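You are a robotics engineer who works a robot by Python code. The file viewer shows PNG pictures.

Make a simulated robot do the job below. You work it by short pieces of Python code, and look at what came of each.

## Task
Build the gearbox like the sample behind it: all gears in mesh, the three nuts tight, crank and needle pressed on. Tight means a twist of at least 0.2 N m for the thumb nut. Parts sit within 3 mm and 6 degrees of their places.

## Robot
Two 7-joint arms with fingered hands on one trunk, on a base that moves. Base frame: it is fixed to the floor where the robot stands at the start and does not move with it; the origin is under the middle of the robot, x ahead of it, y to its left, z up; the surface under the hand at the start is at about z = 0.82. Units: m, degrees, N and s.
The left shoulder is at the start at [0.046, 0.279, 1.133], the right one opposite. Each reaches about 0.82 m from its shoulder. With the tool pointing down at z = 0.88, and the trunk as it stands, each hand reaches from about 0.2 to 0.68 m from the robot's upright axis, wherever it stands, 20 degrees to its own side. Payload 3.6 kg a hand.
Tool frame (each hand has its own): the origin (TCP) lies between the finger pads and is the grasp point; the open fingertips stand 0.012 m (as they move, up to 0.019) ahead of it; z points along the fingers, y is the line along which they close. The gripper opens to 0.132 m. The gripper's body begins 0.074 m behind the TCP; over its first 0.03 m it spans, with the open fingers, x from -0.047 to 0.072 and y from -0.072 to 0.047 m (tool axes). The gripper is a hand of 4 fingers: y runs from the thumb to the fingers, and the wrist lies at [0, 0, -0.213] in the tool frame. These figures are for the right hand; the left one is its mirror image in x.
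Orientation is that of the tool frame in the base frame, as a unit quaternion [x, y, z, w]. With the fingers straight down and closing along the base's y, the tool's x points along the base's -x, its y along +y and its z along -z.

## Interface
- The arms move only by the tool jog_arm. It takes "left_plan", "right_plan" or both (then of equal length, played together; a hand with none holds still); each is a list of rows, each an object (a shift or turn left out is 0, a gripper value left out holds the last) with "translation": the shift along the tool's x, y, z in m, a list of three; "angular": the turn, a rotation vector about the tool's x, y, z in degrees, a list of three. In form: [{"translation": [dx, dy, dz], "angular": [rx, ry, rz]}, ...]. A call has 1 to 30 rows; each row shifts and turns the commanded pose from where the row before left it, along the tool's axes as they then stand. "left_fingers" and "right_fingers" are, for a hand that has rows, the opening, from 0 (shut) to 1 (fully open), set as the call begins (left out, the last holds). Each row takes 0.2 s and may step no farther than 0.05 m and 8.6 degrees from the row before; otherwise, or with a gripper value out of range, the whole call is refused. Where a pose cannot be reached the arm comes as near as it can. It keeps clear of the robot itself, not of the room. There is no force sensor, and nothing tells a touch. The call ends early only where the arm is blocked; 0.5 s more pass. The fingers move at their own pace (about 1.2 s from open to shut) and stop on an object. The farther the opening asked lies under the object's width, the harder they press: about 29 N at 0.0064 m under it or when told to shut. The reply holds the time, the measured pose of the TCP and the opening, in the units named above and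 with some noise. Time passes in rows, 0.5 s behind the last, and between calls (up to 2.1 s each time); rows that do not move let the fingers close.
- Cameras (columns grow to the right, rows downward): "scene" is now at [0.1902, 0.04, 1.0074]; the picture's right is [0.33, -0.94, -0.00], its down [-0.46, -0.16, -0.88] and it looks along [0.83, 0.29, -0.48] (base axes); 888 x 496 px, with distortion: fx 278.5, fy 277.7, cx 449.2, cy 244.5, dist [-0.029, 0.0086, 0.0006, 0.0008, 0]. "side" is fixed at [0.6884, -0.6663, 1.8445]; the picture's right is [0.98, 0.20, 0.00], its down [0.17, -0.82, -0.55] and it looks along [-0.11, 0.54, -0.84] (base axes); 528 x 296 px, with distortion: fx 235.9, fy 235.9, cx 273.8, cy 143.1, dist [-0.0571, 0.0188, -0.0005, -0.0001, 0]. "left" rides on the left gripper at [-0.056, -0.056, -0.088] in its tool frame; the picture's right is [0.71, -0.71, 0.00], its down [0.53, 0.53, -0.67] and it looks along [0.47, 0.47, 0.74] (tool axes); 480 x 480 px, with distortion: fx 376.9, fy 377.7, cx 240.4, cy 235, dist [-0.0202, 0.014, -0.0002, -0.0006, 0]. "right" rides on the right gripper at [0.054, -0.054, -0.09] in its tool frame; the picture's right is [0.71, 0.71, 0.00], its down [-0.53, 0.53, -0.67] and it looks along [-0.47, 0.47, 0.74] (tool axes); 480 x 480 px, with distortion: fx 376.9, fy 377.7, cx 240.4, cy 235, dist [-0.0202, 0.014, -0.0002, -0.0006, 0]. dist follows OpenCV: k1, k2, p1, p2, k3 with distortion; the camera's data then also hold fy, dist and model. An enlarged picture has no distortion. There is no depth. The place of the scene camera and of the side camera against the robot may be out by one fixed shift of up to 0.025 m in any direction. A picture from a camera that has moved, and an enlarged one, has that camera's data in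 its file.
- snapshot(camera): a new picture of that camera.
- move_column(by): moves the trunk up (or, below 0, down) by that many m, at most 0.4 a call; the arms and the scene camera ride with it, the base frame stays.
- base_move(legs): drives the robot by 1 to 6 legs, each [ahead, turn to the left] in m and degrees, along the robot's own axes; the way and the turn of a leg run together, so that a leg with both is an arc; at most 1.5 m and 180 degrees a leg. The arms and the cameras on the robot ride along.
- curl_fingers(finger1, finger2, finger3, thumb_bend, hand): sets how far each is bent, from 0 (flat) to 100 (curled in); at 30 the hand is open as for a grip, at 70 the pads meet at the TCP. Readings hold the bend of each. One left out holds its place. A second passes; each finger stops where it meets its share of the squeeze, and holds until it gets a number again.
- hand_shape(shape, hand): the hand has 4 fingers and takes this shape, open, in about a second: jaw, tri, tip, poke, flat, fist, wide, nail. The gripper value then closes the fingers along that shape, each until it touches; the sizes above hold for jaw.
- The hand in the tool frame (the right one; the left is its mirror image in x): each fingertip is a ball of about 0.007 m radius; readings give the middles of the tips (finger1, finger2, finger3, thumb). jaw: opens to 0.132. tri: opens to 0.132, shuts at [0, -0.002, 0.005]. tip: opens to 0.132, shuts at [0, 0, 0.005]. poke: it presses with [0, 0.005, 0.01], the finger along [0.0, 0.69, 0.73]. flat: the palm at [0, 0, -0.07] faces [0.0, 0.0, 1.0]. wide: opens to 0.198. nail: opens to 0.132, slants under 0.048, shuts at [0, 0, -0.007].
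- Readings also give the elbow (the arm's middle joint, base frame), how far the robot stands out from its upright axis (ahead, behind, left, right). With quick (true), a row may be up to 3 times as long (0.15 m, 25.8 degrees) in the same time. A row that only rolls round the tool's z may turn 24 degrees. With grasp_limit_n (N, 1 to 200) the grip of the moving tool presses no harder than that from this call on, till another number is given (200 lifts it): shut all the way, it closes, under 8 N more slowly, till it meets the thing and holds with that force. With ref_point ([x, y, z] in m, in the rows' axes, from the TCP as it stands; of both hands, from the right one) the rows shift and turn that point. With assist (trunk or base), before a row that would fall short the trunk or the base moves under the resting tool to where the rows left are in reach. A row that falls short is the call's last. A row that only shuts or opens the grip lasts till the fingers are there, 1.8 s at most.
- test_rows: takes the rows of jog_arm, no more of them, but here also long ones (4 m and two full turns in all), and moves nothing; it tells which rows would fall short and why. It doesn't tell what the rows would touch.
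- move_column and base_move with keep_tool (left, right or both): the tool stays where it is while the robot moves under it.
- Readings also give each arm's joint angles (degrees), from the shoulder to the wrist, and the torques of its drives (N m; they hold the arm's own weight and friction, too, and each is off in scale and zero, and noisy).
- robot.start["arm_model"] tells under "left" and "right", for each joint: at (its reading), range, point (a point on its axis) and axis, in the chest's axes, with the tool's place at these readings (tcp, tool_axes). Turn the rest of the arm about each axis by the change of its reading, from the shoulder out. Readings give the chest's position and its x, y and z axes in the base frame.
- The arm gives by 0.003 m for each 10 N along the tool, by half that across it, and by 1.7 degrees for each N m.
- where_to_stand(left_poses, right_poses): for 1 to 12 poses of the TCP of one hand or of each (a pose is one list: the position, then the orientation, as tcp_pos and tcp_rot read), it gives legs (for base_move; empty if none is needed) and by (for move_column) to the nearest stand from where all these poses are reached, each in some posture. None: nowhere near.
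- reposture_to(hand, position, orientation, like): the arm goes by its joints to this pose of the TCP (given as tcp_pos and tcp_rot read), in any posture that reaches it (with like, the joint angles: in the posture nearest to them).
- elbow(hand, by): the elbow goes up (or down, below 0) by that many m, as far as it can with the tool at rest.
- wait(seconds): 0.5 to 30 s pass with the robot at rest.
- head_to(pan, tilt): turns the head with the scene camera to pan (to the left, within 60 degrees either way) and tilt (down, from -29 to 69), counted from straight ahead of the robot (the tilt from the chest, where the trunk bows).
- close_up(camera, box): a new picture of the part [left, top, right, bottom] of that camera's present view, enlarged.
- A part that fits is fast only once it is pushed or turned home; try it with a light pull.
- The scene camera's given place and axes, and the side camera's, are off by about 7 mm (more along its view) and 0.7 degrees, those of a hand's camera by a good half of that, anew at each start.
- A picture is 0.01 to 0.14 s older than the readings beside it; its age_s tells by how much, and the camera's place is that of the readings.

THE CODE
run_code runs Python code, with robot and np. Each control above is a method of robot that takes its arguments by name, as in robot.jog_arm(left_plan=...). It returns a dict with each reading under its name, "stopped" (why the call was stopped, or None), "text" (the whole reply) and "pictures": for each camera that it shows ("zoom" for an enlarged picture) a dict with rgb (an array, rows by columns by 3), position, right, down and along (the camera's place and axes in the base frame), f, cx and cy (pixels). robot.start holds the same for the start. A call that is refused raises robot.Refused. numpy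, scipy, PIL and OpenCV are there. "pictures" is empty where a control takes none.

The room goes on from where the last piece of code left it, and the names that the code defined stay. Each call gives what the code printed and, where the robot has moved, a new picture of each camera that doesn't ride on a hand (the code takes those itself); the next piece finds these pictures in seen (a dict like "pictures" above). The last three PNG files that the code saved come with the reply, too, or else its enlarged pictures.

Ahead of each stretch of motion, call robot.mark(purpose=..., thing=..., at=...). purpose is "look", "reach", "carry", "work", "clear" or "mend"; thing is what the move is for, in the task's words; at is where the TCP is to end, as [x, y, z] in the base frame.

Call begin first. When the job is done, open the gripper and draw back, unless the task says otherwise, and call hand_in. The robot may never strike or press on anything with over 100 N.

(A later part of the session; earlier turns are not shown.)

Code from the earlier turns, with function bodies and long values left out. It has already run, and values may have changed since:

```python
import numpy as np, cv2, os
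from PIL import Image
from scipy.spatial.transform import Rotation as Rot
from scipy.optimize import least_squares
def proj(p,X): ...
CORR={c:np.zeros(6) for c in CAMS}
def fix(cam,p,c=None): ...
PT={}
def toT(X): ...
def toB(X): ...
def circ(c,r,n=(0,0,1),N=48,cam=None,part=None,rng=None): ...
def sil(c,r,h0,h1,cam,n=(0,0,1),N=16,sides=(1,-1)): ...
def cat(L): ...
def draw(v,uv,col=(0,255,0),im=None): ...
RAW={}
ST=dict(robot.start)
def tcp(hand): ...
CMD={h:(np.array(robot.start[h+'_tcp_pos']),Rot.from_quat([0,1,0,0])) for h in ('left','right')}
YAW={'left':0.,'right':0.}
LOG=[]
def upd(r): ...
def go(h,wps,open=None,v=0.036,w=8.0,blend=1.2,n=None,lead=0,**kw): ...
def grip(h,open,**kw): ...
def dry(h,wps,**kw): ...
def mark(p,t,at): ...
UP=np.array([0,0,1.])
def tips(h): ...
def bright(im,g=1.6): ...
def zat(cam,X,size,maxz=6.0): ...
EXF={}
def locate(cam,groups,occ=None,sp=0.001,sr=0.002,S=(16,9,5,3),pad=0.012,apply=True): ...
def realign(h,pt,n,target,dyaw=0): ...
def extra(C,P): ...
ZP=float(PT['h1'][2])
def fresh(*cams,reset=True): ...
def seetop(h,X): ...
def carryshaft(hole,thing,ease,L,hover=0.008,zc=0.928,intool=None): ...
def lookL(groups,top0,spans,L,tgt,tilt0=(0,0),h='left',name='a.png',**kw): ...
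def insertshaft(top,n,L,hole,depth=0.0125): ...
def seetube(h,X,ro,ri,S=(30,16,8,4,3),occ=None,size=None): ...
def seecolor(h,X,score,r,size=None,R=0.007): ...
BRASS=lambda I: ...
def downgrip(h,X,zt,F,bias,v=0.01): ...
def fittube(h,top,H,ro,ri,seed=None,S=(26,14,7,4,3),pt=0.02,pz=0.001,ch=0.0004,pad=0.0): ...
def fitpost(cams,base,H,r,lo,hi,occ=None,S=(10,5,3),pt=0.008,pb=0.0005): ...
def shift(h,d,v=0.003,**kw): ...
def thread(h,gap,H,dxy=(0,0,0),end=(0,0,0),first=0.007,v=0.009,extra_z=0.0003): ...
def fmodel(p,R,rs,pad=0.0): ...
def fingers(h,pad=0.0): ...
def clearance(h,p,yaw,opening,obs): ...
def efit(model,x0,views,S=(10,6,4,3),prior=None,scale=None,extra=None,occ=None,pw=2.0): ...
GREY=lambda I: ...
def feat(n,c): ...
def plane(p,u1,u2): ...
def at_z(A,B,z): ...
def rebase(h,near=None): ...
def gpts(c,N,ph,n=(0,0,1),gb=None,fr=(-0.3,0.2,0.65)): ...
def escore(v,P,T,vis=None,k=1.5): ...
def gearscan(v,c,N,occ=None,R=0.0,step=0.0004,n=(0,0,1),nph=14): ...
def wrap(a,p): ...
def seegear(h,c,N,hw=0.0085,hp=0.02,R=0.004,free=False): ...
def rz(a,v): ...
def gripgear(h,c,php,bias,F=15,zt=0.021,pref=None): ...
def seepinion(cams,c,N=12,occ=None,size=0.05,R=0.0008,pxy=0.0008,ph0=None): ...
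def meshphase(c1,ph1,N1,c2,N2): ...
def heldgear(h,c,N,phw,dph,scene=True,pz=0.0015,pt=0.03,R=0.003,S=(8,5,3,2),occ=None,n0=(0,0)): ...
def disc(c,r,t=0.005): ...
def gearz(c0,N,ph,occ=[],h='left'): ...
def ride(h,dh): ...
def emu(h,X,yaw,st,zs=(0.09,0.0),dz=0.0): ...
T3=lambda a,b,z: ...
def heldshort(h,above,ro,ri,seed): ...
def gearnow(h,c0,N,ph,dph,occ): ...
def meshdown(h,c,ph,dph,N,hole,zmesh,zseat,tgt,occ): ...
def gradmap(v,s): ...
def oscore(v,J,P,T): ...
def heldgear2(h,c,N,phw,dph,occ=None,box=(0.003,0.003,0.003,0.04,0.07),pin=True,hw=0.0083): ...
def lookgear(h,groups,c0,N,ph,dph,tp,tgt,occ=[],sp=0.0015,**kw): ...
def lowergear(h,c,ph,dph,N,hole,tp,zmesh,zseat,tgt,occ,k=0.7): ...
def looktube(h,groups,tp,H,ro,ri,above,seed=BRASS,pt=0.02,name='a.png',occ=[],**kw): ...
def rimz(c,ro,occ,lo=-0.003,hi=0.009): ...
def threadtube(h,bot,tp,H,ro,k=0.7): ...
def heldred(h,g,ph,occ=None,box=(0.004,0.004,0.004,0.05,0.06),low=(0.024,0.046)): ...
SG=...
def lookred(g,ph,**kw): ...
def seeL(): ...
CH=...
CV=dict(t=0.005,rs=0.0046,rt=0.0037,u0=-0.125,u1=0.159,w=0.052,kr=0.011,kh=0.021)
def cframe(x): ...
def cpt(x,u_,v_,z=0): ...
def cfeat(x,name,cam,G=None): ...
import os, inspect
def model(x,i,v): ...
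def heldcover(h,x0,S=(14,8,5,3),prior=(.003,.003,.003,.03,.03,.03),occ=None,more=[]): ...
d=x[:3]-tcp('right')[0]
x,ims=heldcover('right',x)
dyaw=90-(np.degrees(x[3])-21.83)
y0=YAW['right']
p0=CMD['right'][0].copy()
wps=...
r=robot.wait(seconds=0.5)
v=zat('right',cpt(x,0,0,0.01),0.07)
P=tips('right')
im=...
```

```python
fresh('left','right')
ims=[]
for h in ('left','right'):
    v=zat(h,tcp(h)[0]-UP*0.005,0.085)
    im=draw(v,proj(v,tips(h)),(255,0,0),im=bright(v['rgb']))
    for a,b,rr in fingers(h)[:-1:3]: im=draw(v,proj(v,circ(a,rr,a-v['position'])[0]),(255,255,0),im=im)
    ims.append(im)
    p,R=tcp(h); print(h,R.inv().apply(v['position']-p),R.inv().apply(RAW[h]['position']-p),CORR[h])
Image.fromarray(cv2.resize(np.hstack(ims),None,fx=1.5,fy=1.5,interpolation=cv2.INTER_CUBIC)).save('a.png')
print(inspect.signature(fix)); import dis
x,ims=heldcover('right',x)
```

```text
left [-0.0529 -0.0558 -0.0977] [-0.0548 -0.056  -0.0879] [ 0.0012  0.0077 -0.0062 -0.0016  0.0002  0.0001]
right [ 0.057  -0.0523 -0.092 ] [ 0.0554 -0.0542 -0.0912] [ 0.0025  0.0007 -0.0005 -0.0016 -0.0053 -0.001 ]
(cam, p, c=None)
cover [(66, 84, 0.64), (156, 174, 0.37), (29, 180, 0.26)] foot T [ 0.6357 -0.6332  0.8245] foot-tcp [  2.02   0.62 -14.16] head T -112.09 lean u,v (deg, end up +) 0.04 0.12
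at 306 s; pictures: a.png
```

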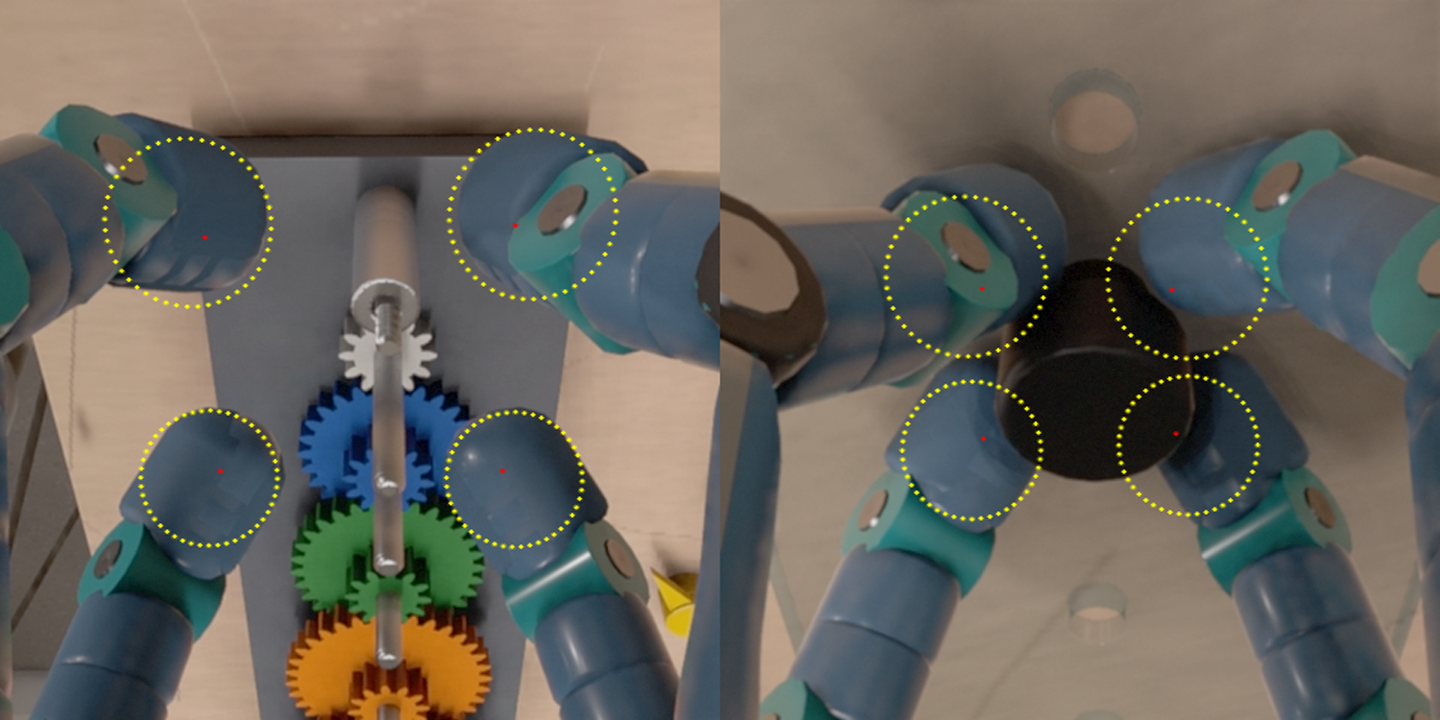

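```python
mark('carry','cover',toB([0.428,0.167,ZP+0.049+0.014]))
p0=CMD['right'][0].copy(); xr=x.copy(); pr=tcp('right')[0]
go('right',[(p0+UP*0.015,None,None,0.008),(p0+toB([-0.005,-0.005,0.06]),None,None,0.016)])
fresh('right')
xg=xr.copy(); xg[:3]+=tcp('right')[0]-pr
x,ims=heldcover('right',xg,prior=(.003,.003,.003,.03,.06,.06))
print(ST['right_fingertips'])
Image.fromarray(np.hstack(ims)).save('a.png')
```

```text
right t 307.5 T [ 0.6313 -0.6381  0.8948] yaw -135.0 err mm [-1.6 -1.3 -0.3] deg [-0.19  0.17 -0.08] w 0.0186 q [50.2, 89.1, -62.2, 47.0, 105.0, -81.1, 50.2]
cover [(58, 84, 0.72), (104, 174, 0.31), (30, 180, 0.27)] foot T [ 0.6293 -0.6396  0.8826] foot-tcp [ -0.07  -0.92 -11.86] head T -112.09 lean u,v (deg, end up +) -0.44 0.95
[[0.0093, -0.0004, 0.0028], [0.0001, 0.013, 0.0032], [-0.0152, -0.0001, 0.0042], [0.0004, -0.0123, 0.0035]]
at 308 s; pictures: scene, side, a.png
```

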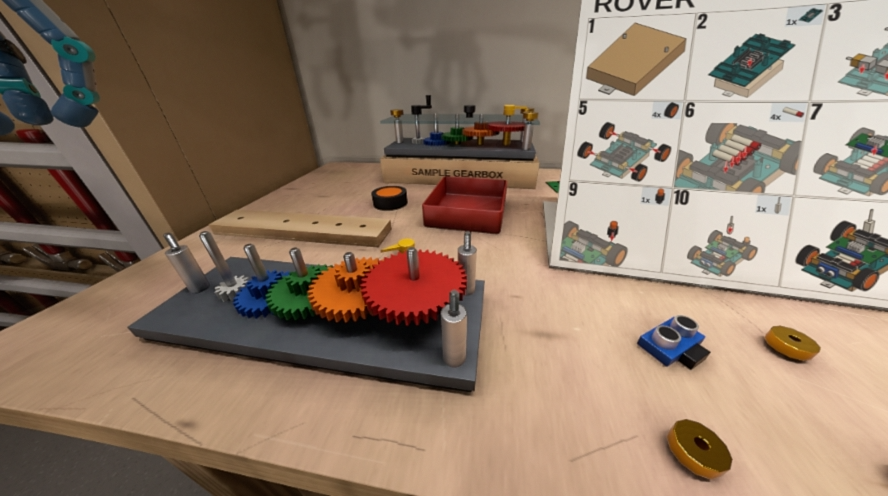

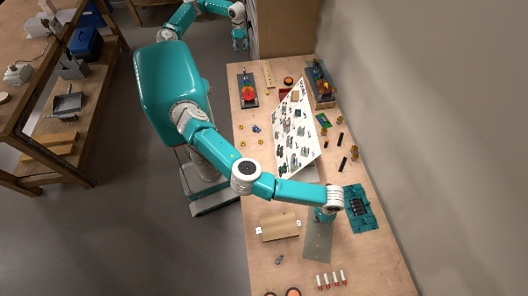

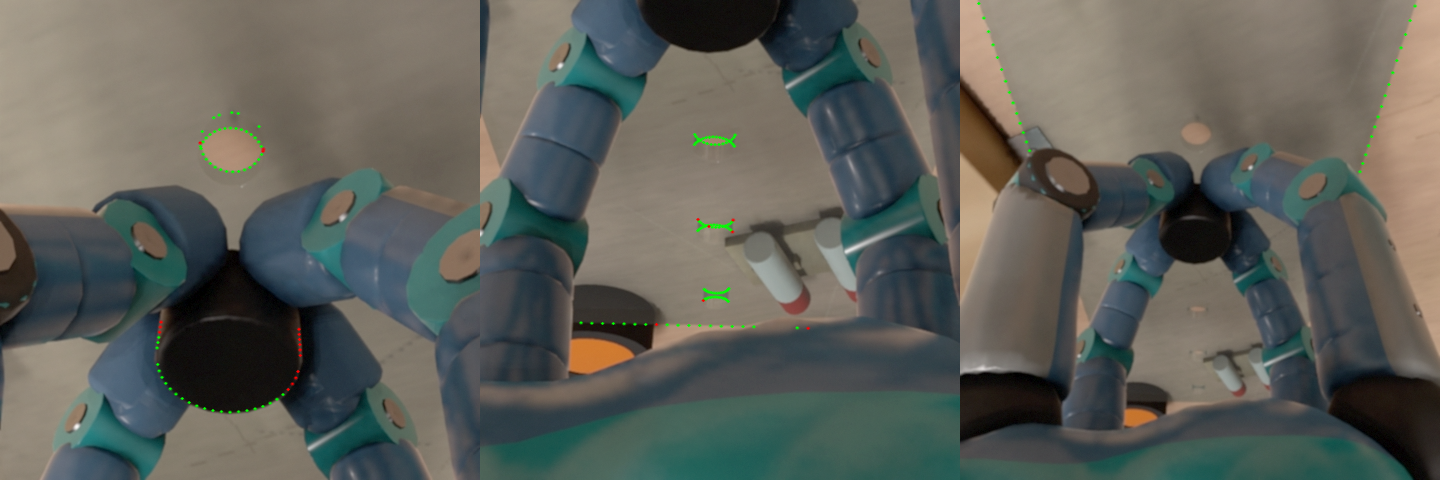

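```python
xr=x.copy(); pr=tcp('right')[0]; yr=YAW['right']
dyaw=90-(np.degrees(x[3])-21.83); y0=YAW['right']
wps=[(toB([0.585,-0.66,0.945]),y0+15,None,0.025),(toB([0.46,-0.66,0.965]),y0+110,None,0.03),(toB([0.45,-0.60,0.97]),y0+190,None,0.03),(toB([0.45,-0.40,0.97]),y0+dyaw,None,0.036),(toB([0.45,-0.05,0.962]),None,None,0.036),(toB([0.430,0.15,0.955]),None,None,0.03),(toB([0.428,0.167,0.933]),None,None,0.012)]
print(dry('right',wps))
go('right',wps)
print(ST['right_fingertips'])
fresh('right','scene','left')
Image.fromarray(np.hstack([RAW['right']['rgb'],RAW['left']['rgb']])).save('a.png')
```

```text
every row is in reach
right t 318.6 T [0.428 0.167 0.933] yaw 67.1 err mm [ 0.8  2.1 -0.3] deg [-0.16  0.03 -0.51] w 0.0184 q [91.5, 9.1, -68.1, 82.8, 86.4, -94.6, -30.0]
[[0.0093, -0.0004, 0.0028], [0.0001, 0.013, 0.0032], [-0.0152, -0.0001, 0.0042], [0.0004, -0.0123, 0.0035]]
at 319 s; pictures: scene, side, a.png
```

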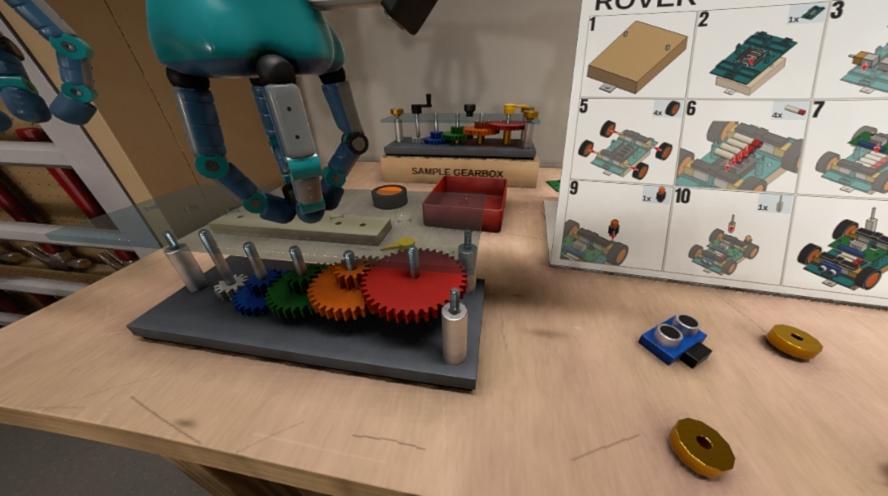

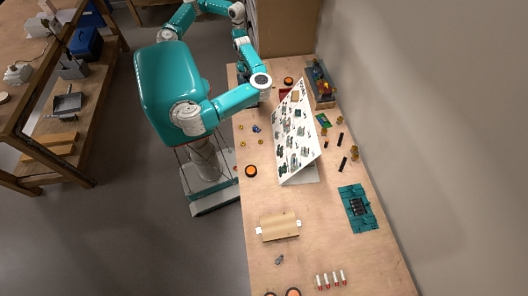

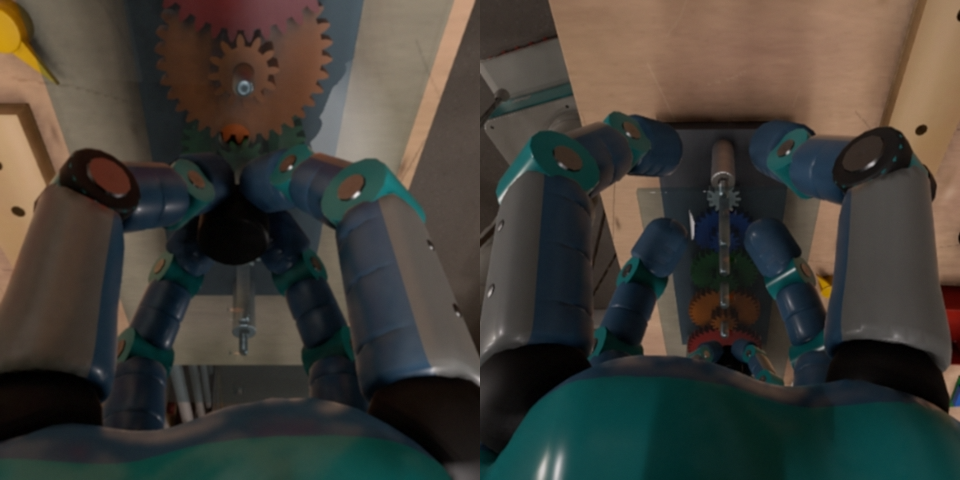

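```python
print(SG); print(list(EXF)); print({k:toT(PT[k]).round(4) for k in PT})
ims=locate('scene',SG,sp=0.004,sr=0.003,S=(25,12,6,3),pad=0.02,occ=fingers('right'))
p,R=tcp('right'); Rz=Rot.from_euler('z',YAW['right']-yr,degrees=True)
o,u,v,n=cframe(xr); n2=Rz.apply(n)
xg=np.r_[p+Rz.apply(o-pr),xr[3]+np.radians(YAW['right']-yr),n2[0]/n2[2],n2[1]/n2[2]]
def dcover(v,x,names):
    return draw(v,proj(v,cat([cfeat(x,n,v) for n in names])[0][::3]),im=bright(v['rgb']))
v1=zat('scene',cpt(xg,-0.085,0),0.09); v2=zat('scene',cpt(xg,0.11,0),0.09)
al=['E0t','E0b','E1t','E1b','Lpt','Lpb','Lmt','Lmb']
Image.fromarray(np.vstack([bright(v1['rgb']),dcover(v1,xg,al)])).save('a.png')
Image.fromarray(np.vstack([bright(v2['rgb']),dcover(v2,xg,al)])).save('b.png')
v3=zat('left',cpt(xg,0.12,0),0.13); v4=zat('right',cpt(xg,0.11,0),0.13)
Image.fromarray(np.vstack([np.hstack([bright(v3['rgb']),bright(v4['rgb'])]),np.hstack([dcover(v3,xg,al+['st1','h1','h2']),dcover(v4,xg,al+['st1','h1','h2'])])])).save('c.png')
```

```text
[(['eN'], array([0.3193, 0.2141, 0.8377]), 0.05), (['eN'], array([0.2449, 0.3997, 0.8377]), 0.06), (['SO1'],), (['SO2'],), (['eR'], array([0.3651, 0.1912, 0.8377]), 0.06), (['eL'], array([0.241 , 0.4472, 0.8377]), 0.04)]
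['SO1', 'T1', 'A', 'B', 'Wp', 'M', 'Mt', 'CT', 'Bb', 'Lt', 'Gw', 'SO3', 'SO2', 'Ow']
{'cNL': array([0.3766, 0.3257, 0.8376]), 'cFL': array([0.48  , 0.3253, 0.8377]), 'h1': array([0.4282, 0.2699, 0.8377]), 'st1': array([0.428 , 0.3097, 0.8976]), 'spL': array([0.4223, 0.3981, 0.8497]), 'cFR': array([0.4794, 0.0416, 0.8377]), 'cNR': array([0.3754, 0.0417, 0.8377]), 'h4': array([0.428 , 0.1439, 0.8377]), 'h5': array([0.428 , 0.0939, 0.8377]), 'st2': array([0.3916, 0.0578, 0.8976]), 'st3': array([0.4635, 0.0576, 0.8976]), 'so1': array([ 0.4187, -0.0083,  0.8635]), 'needle': array([0.5413, 0.1382, 0.8354]), 'nutA': array([ 0.3603, -0.0848,  0.8327]), 'nutB': array([ 0.3607, -0.1924,  0.8327]), 'nutC': array([ 0.4496, -0.1978,  0.8327]), 'spS': array([ 0.4183, -0.2514,  0.8299]), 'h3': array([0.4281, 0.19  , 0.8377]), 'h2': array([0.4281, 0.2319, 0.8377]), 'shR': array([0.5716, 0.3985, 0.8992]), 'shW': array([0.5732, 0.3233, 0.9   ]), 'shA': array([0.5736, 0.2786, 0.891 ]), 'shB': array([0.5732, 0.2432, 0.891 ]), 'shC': array([0.5732, 0.2084, 0.891 ]), 'blue': array([0.8464, 0.339 , 0.8409]), 'so2': array([ 0.4659, -0.5053,  0.8638]), 'knob': array([ 0.632 , -0.633 ,  0.8458]), 'spM': array([0.481 , 0.3745, 0.8414]), 'so3': array([0.3672, 0.3662, 0.8635]), 'orange': array([0.7032, 0.338 , 0.8398]), 'green': array([ 0.3995, -0.503 ,  0.8398]), 'crank': array([ 0.4307, -0.7714,  0.8483]), 'tipc': array([0.575 , 0.3245, 0.9323]), 'tipn': array([0.5913, 0.3245, 0.932 ]), 'tipf': array([0.5591, 0.3246, 0.9324])}
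locate scene [ 3.19 -0.22 -0.98] [ 0.15  -0.013  0.08 ] [(32, 100, 0.07), (41, 100, 0.24), (27, 28, 0.72), (28, 28, 0.44), (23, 30, 0.44), (15, 30, 0.76)]
at 319 s; pictures: a.png, b.png, c.png
```

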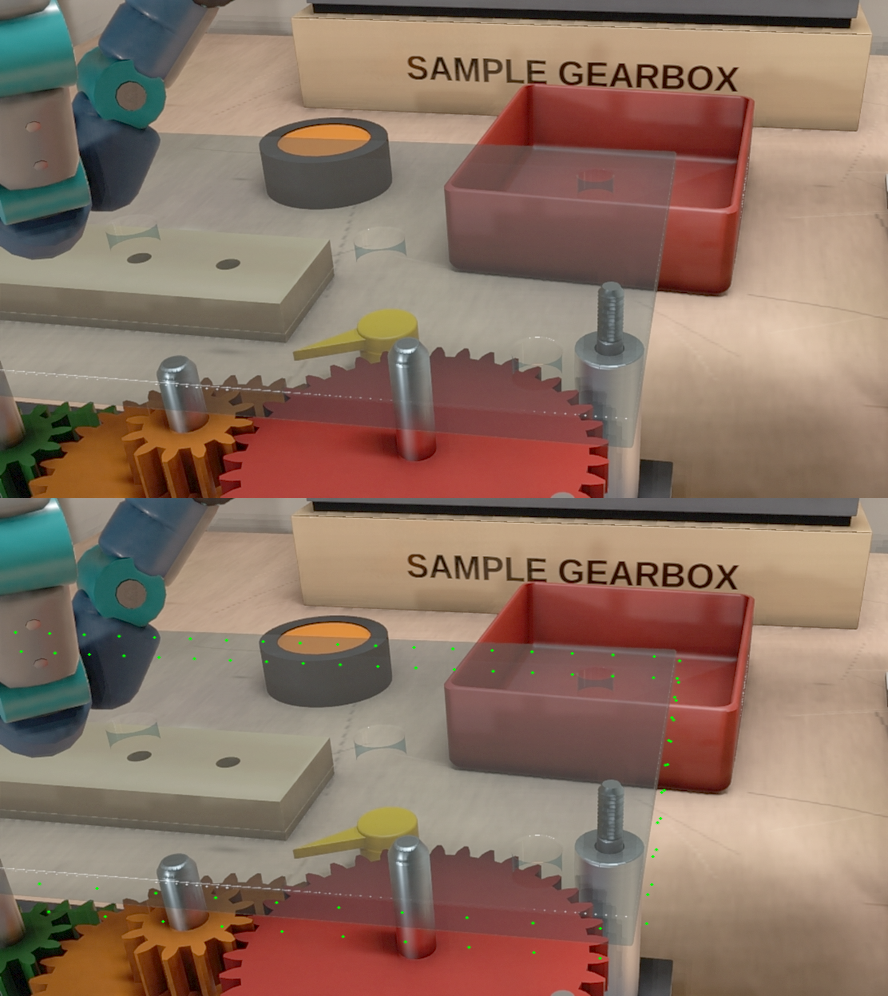

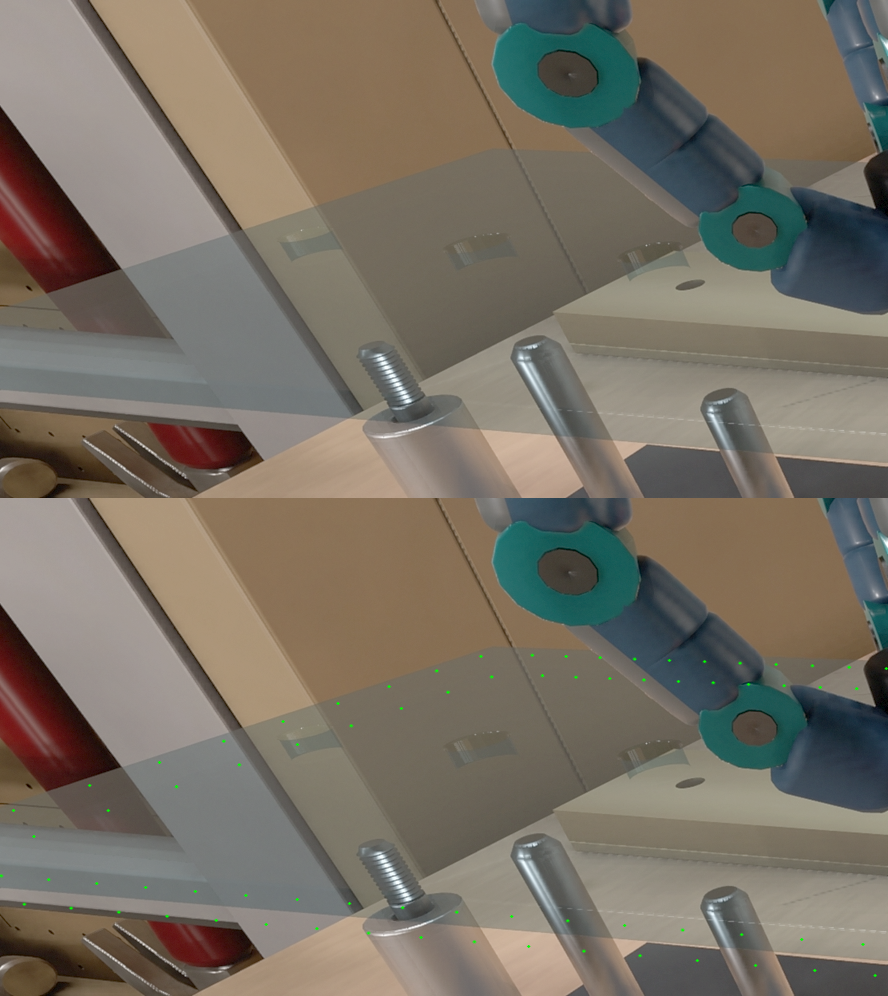

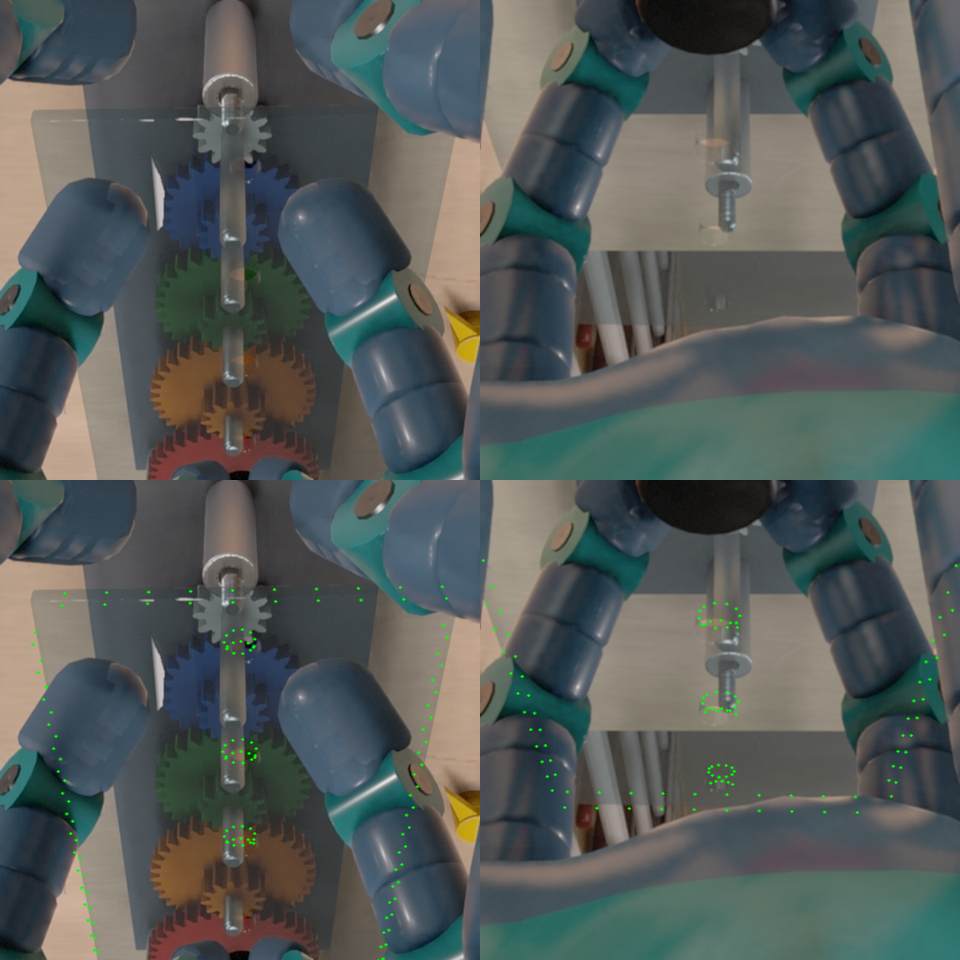

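```python
SH={'h1':0.064,'h2':0.055,'h3':0.055,'h4':0.055,'h5':0.064}
for k in SH:
    EXF['R'+k]=(lambda k:lambda c:sil(PT[k]+UP*SH[k],0.004,-0.003,-0.011,c,N=8))(k)
    EXF['C'+k]=(lambda k:lambda c:circ(PT[k]+UP*SH[k],0.0027,N=20))(k)
for k in ('st1','st2','st3'):
    EXF['S'+k]=(lambda k:lambda c:cat([circ(PT[k]-UP*0.016,0.0079,N=32)]))(k)
def hole(x,name,cam):
    o,u,v,n=cframe(x); r=CV['rs'] if name[0]=='h' else CV['rt']; c=cpt(x,*CH[name])
    return cat([circ(c-n*CV['t'],r,n,N=28,cam=cam,part='far',rng=80),circ(c,r,n,N=28,cam=cam,part='near',rng=80),sil(c,r,-0.0008,-0.0042,cam,n,N=4)])
def scenecover(x0,S=(20,12,6,3),pr=(.003,.003,.003,.02,.02,.02),free=False):
    F=fingers('right',0.002)
    vs=[zat('scene',cpt(x0,-0.085,0),0.085),zat('scene',cpt(x0,0.11,-0.005),0.085),zat('scene',cpt(x0,0.145,0.04),0.05),zat('scene',cpt(x0,0.01,0.045),0.05)]
    def model(x,i,v):
        G=dict(CV,u0=x[6],u1=x[7],w=x[8])
        E=[['Lpb','Lmt','E0b'],['Lpb','Lmt','E1t'],['Lpb','E1t'],['Lpb']][i]; H=[['h4','h5','st2','st3'],['st1','h1','h2'],[],[]][i]
        return cat([cfeat(x,e,v,G) for e in E]+[hole(x,n,v) for n in H])
    k=0.002 if free else 0.00005
    x,q,ims=efit(model,np.r_[x0[:6],CV['u0'],CV['u1'],CV['w']],vs,S=S,prior=list(pr)+[k]*3,occ=F,scale=[1e-3]*3+[.01]*3+[1e-3]*3)
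    print('scene',q,x[6:].round(5)); rep(x); return x,ims
def rep(x):
    o,u,v,n=cframe(x); print(' foot',toT(o).round(4),'head %.2f'%(np.degrees(x[3])-21.83),'lean u,v %.2f %.2f'%(np.degrees(u[2]),np.degrees(v[2])))
    print('  hole-post (a,b, bottom over plate):',{k:tuple((toT(cpt(x,*CH[k],-CV['t'])-[PT[k][0],PT[k][1],ZP])*1000).round(1)) for k in ('st1','h1','h4','h5','st2','st3')})
xs,ims=scenecover(xg,free=True)
Image.fromarray(np.vstack([np.hstack(ims[:2]),np.hstack(ims[2:])])).save('a.png')
```

```text
scene [(166, 354, 0.71), (55, 318, 0.77), (26, 120, 0.27), (9, 90, 1.53)] [-0.1246  0.1567  0.0519]
 foot [0.4292 0.1703 0.9225] head 90.62 lean u,v -0.43 1.02
  hole-post (a,b, bottom over plate): {'st1': (np.float64(-0.5), np.float64(3.5), np.float64(78.7)), 'h1': (np.float64(-0.3), np.float64(3.4), np.float64(79.0)), 'h4': (np.float64(1.3), np.float64(3.4), np.float64(79.9)), 'h5': (np.float64(1.9), np.float64(3.4), np.float64(80.3)), 'st2': (np.float64(2.7), np.float64(3.0), np.float64(81.2)), 'st3': (np.float64(2.7), np.float64(4.1), np.float64(79.9))}
at 319 s; pictures: a.png
```

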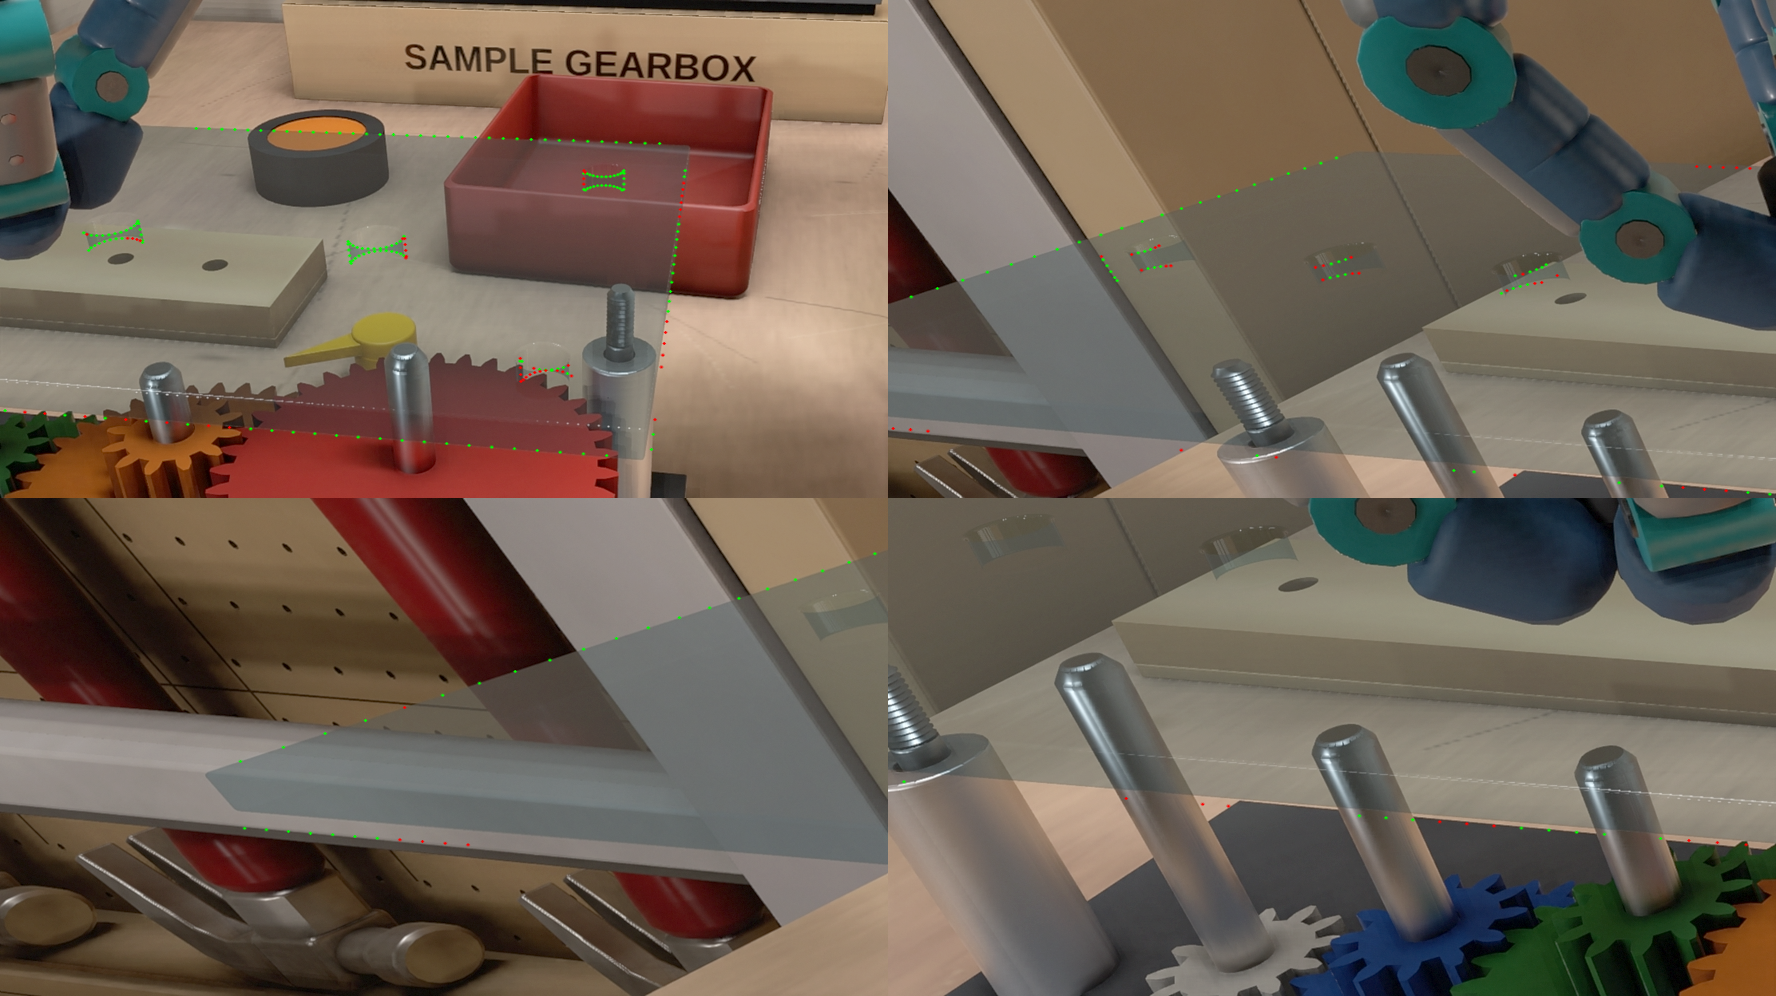

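```python
vs=[zat('scene',cpt(xg,-0.085,0),0.085),zat('scene',cpt(xg,0.11,-0.005),0.085),zat('scene',cpt(xg,0.145,0.04),0.05)]
obs=[(2,(0.159,0.052,0),(206,276)),(2,(0.159,0.052,-0.005),(241,312)),(1,(0.159,-0.052,0),(469,151)),(0,(-0.125,-0.052,0),(689,147)),(0,(-0.125,0.052,-0.005),(645,457)),(0,(-0.109,-0.036,-0.0025),(603,179)),(0,(-0.073,0,-0.0025),(377,249))]
s=least_squares(lambda x:np.concatenate([proj(vs[i],cpt(x,*P))-uv for i,P,uv in obs]),xg,x_scale=[1e-3]*3+[.01]*3); print(s.fun.round(1)); rep(s.x)
def rep(x):
    o,u,v,n=cframe(x); print(' foot',toT(o).round(4),'head %.2f'%(np.degrees(x[3])-21.83),'lean u,v %.2f %.2f'%(np.degrees(u[2]),np.degrees(v[2])))
    print('  hole-post (a,b, bottom over plate):',{k:(toT(cpt(x,*CH[k],-CV['t'])-[PT[k][0],PT[k][1],ZP])*1000).round(1).tolist() for k in ('st1','h1','h4','h5','st2','st3')})
xs,ims=scenecover(s.x,S=(6,4,3),free=True)
Image.fromarray(np.vstack([np.hstack(ims[:2]),np.hstack(ims[2:])])).save('a.png')
```

```text
[ 0.1 -1.8 -0.3  1.7  0.5  0.2 -1.1 -2.3 -0.1  0.4  0.2  2.2  0.6 -0.4]
 foot [0.4319 0.1709 0.9216] head 90.04 lean u,v -0.45 0.92
  hole-post (a,b, bottom over plate): {'st1': (np.float64(3.7), np.float64(4.1), np.float64(77.8)), 'h1': (np.float64(3.5), np.float64(3.9), np.float64(78.1)), 'h4': (np.float64(3.8), np.float64(3.9), np.float64(79.1)), 'h5': (np.float64(3.9), np.float64(3.9), np.float64(79.5)), 'st2': (np.float64(4.3), np.float64(4.0), np.float64(80.3)), 'st3': (np.float64(4.3), np.float64(4.3), np.float64(79.2))}
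scene [(215, 354, 0.36), (144, 318, 0.32), (48, 120, 0.15), (30, 90, 0.13)] [-0.125   0.1585  0.0518]
 foot [0.4311 0.1708 0.9219] head 89.84 lean u,v -0.48 0.81
  hole-post (a,b, bottom over plate): {'st1': [3.5, 4.0, 78.0], 'h1': [3.1, 3.9, 78.3], 'h4': [2.9, 3.9, 79.4], 'h5': [2.8, 3.9, 79.8], 'st2': [3.2, 4.0, 80.6], 'st3': [3.2, 4.1, 79.6]}
at 319 s; pictures: a.png
```

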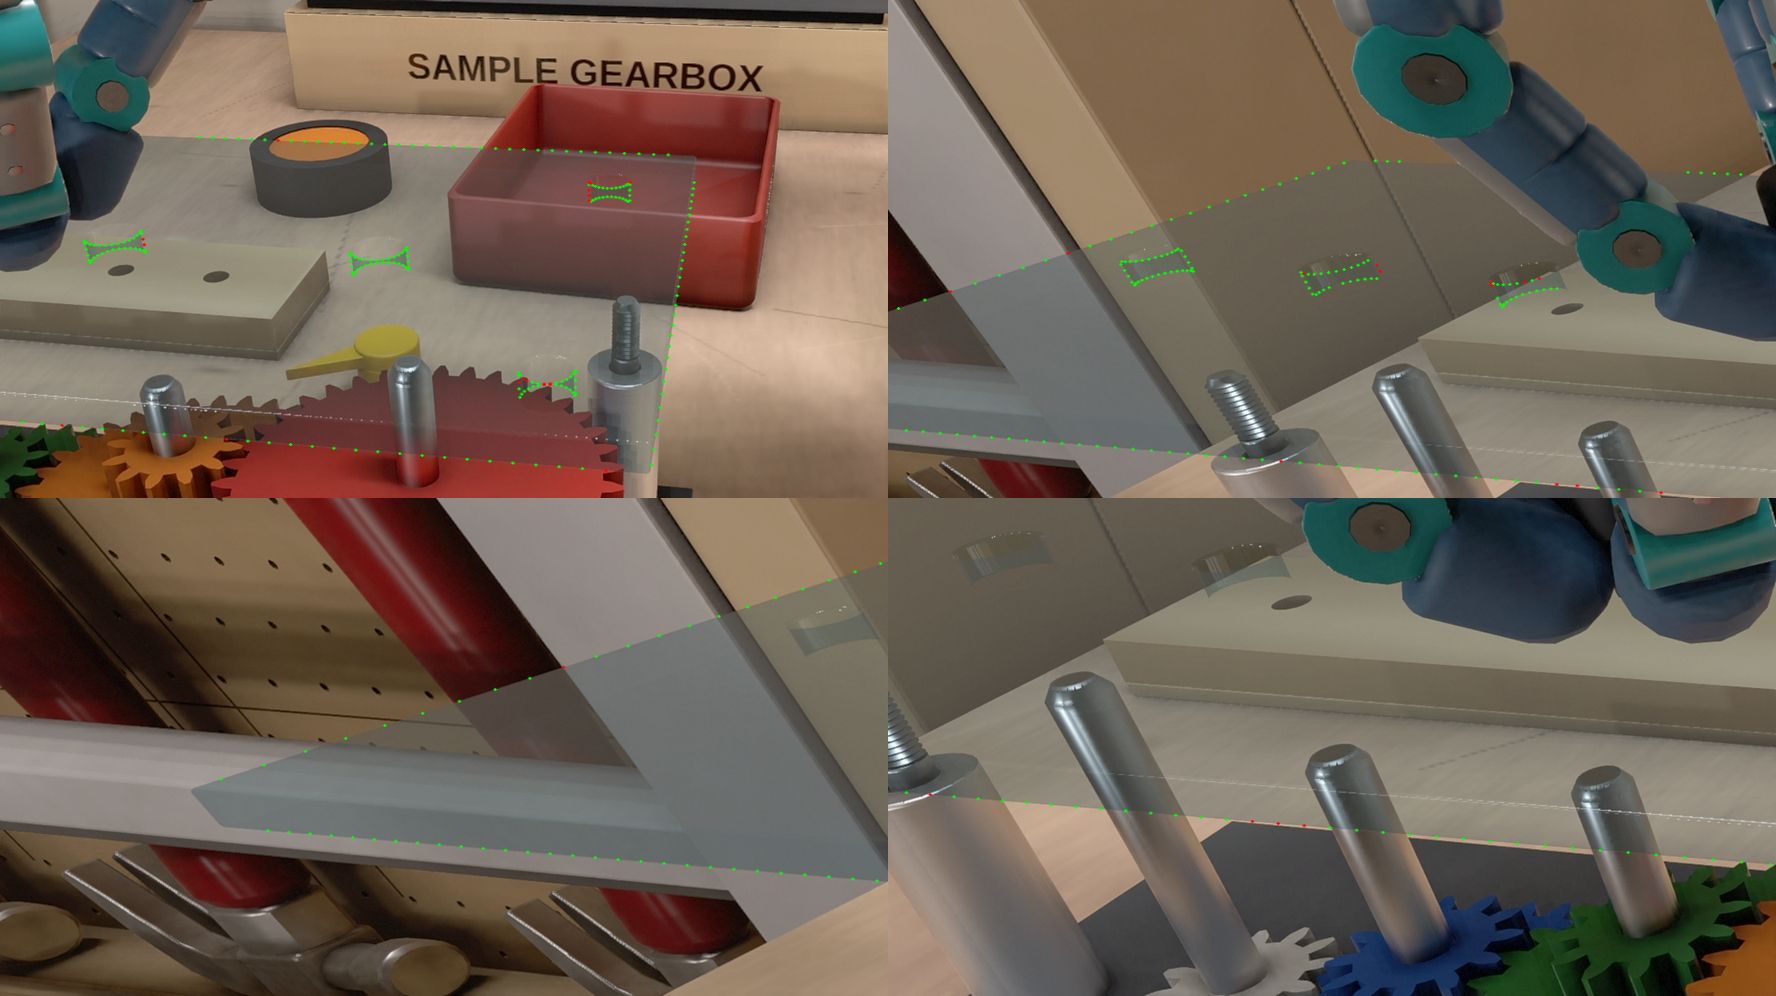

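```python
CV.update(u1=0.1587,w=0.0519)
KF=np.array([*((PT['h3']+PT['h4'])/2)[:2],ZP])
def covermove(x,hb,v=0.004):
    o,u,vv,n=cframe(x); dy=90-(np.degrees(x[3])-21.83)
    tg=KF+UP*(hb+CV['t']); pos,yaw,tilt=realign('right',o,n,tg,dy); p0=CMD['right'][0]
    print(toT(pos-p0)*1000,yaw,np.degrees(tilt))
    go('right',[(p0+(pos-p0)*[1,1,0.5],yaw,tilt,v),(pos,None,None,v)])
    return np.r_[tg,np.radians(90+21.83),0,0]
xg=covermove(xs,0.0675)
fresh('right','scene','left')
ims=locate('scene',SG,sp=0.004,sr=0.003,S=(25,12,6,3),pad=0.02,occ=fingers('right'))
xs,ims=scenecover(xg,S=(10,6,4,3))
Image.fromarray(np.vstack([np.hstack(ims[:2]),np.hstack(ims[2:])])).save('a.png')
v3=zat('left',cpt(xs,0.125,0),0.08); v4=zat('right',cpt(xs,-0.023,0),0.04); v5=zat('right',cpt(xs,0.11,0),0.08)
Image.fromarray(np.hstack([bright(v['rgb']) for v in (v3,v4,v5)])).save('b.png')
```

```text
[ -3.1793  -3.9947 -11.7433] 67.25601145584578 [ 0.7466 -0.5721]
right t 320.2 T [0.4248 0.163  0.9213] yaw 67.3 err mm [-0.   0.7 -0.8] deg [-0.11  0.03 -0.1 ] w 0.0185 q [90.5, 9.8, -70.1, 85.3, 85.1, -92.6, -29.0]
locate scene [ 3.22 -0.51 -1.01] [ 0.168 -0.01   0.082] [(32, 100, 0.08), (41, 100, 0.23), (25, 28, 0.81), (28, 28, 0.51), (23, 30, 0.27), (15, 30, 0.66)]
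scene [(189, 354, 0.66), (66, 318, 0.95), (29, 120, 0.18), (7, 90, 1.75)] [-0.125   0.1587  0.0519]
 foot [0.4284 0.1666 0.9087] head 90.14 lean u,v 0.02 -0.05
  hole-post (a,b, bottom over plate): {'st1': [0.1, -0.1, 66.0], 'h1': [-0.1, -0.3, 66.0], 'h4': [0.4, -0.3, 65.9], 'h5': [0.6, -0.3, 65.9], 'st2': [1.1, -0.3, 65.9], 'st3': [1.1, 0.1, 65.9]}
at 320 s; pictures: scene, side, a.png, b.png
```

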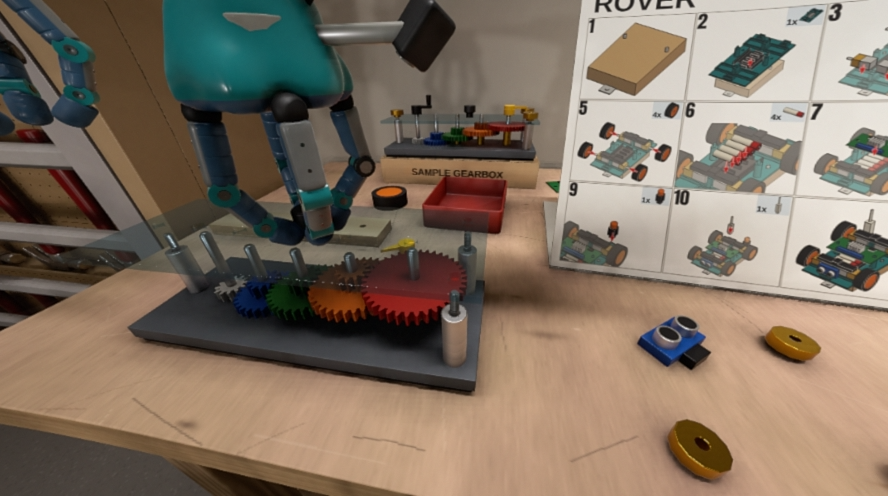

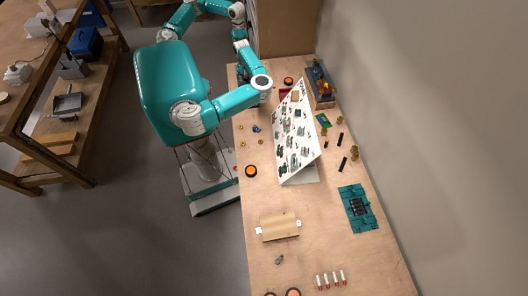

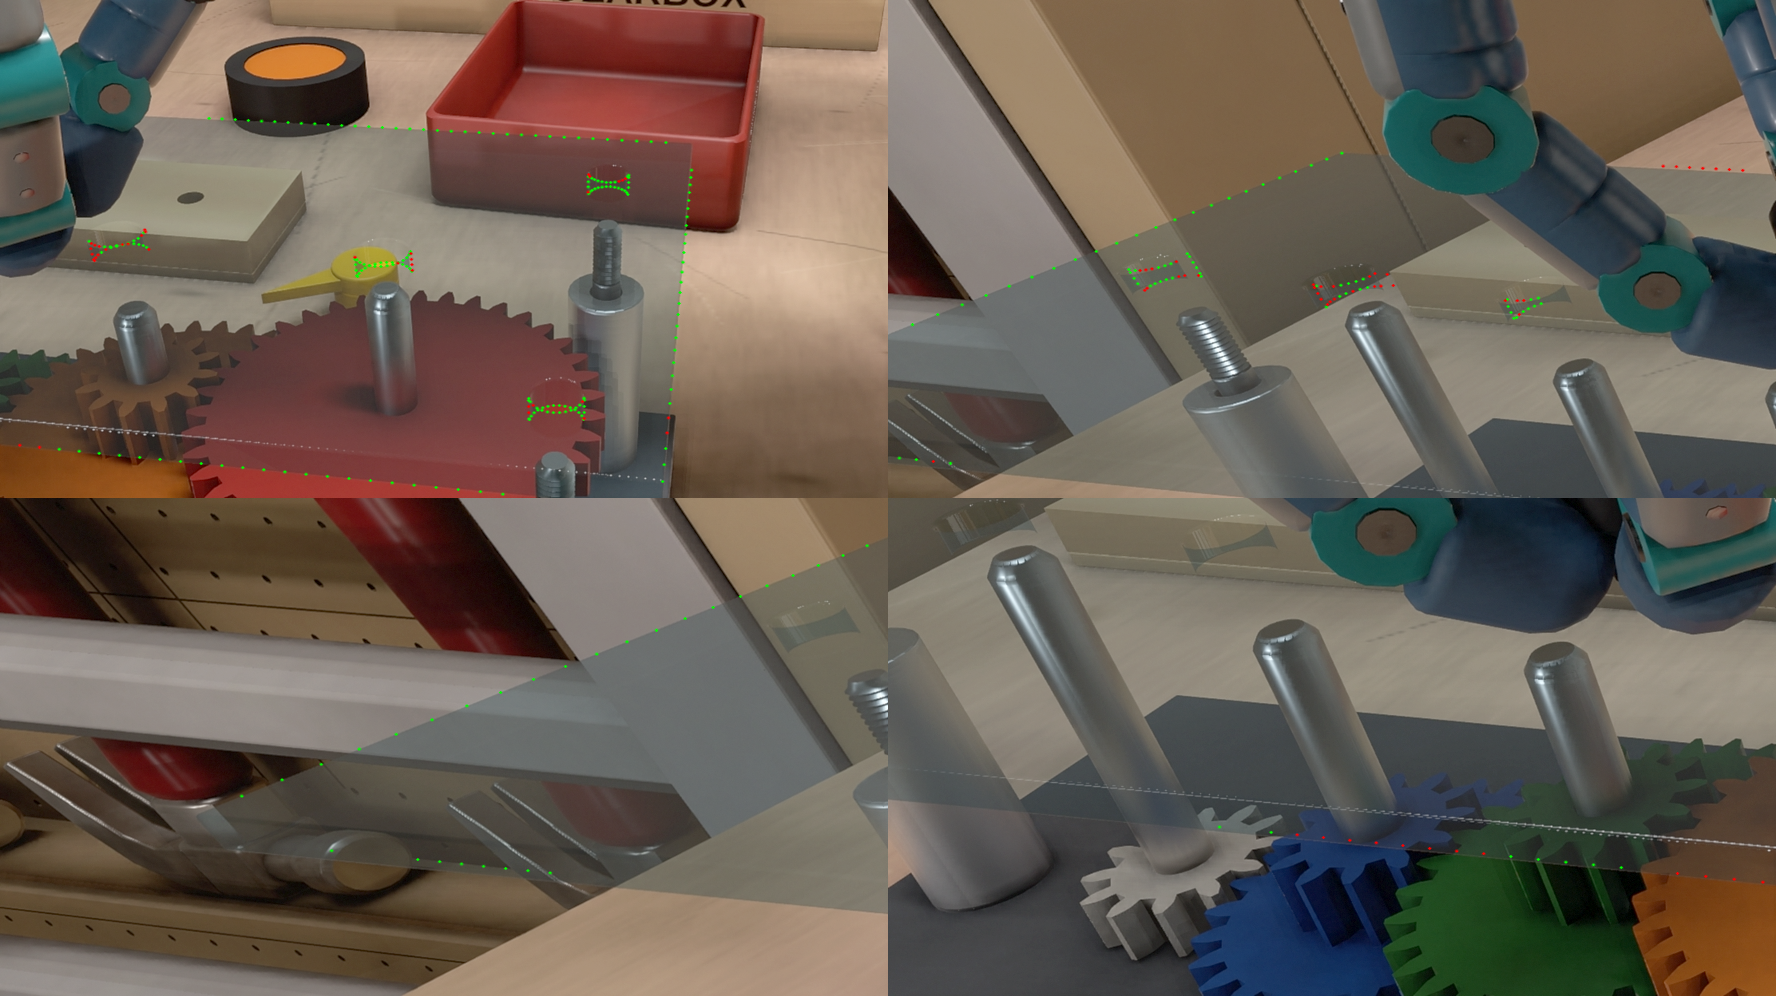

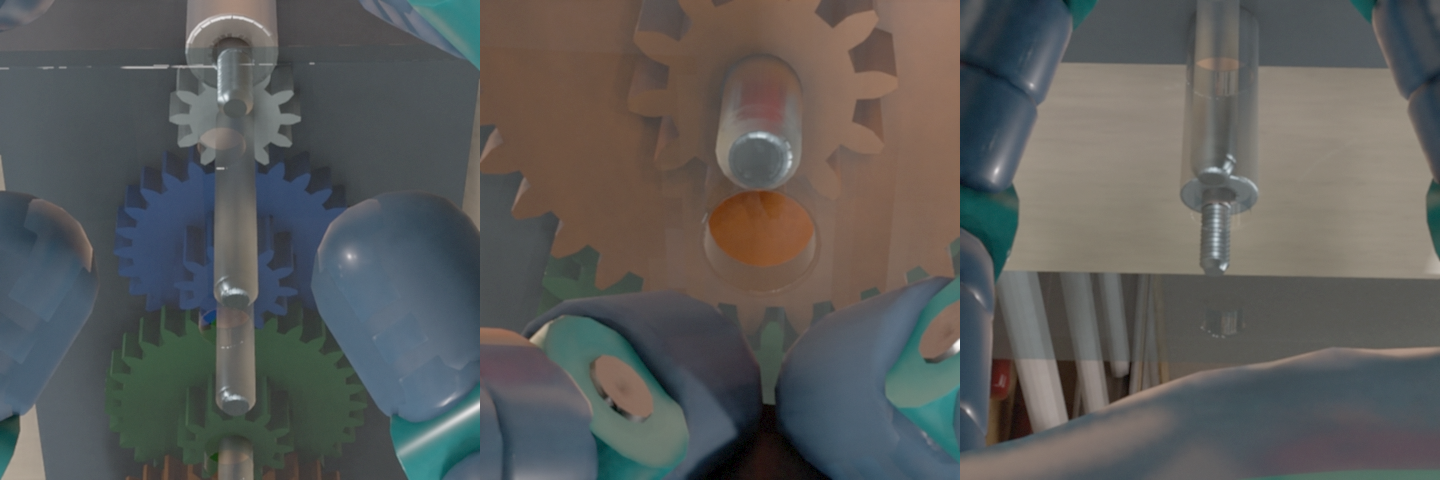

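```python
x1=xs[:6].copy(); x1[3]+=np.radians(0.6); x1[:3]+=toB([-0.0007,0,0.0003])
xs,ims=scenecover(x1,S=(8,5,4,3))
xs,ims=scenecover(xs,S=(5,4,3))
Image.fromarray(np.vstack([np.hstack(ims[:2]),np.hstack(ims[2:])])).save('a.png')
```

```text
scene [(215, 354, 0.44), (122, 318, 0.37), (48, 120, 0.3), (31, 90, 0.5)] [-0.125   0.1587  0.0519]
 foot [0.4274 0.1666 0.9089] head 90.41 lean u,v -0.06 0.06
  hole-post (a,b, bottom over plate): {'st1': [-1.6, -0.2, 66.1], 'h1': [-1.5, -0.4, 66.1], 'h4': [-0.5, -0.4, 66.2], 'h5': [-0.1, -0.4, 66.3], 'st2': [0.6, -0.6, 66.4], 'st3': [0.6, 0.2, 66.3]}
scene [(220, 354, 0.46), (122, 318, 0.37), (48, 120, 0.27), (32, 90, 0.59)] [-0.125   0.1587  0.0519]
 foot [0.4274 0.1665 0.909 ] head 90.41 lean u,v -0.07 0.07
  hole-post (a,b, bottom over plate): {'st1': [-1.6, -0.2, 66.1], 'h1': [-1.6, -0.4, 66.1], 'h4': [-0.5, -0.4, 66.3], 'h5': [-0.1, -0.4, 66.3], 'st2': [0.6, -0.6, 66.4], 'st3': [0.6, 0.2, 66.3]}
at 320 s; pictures: a.png
```

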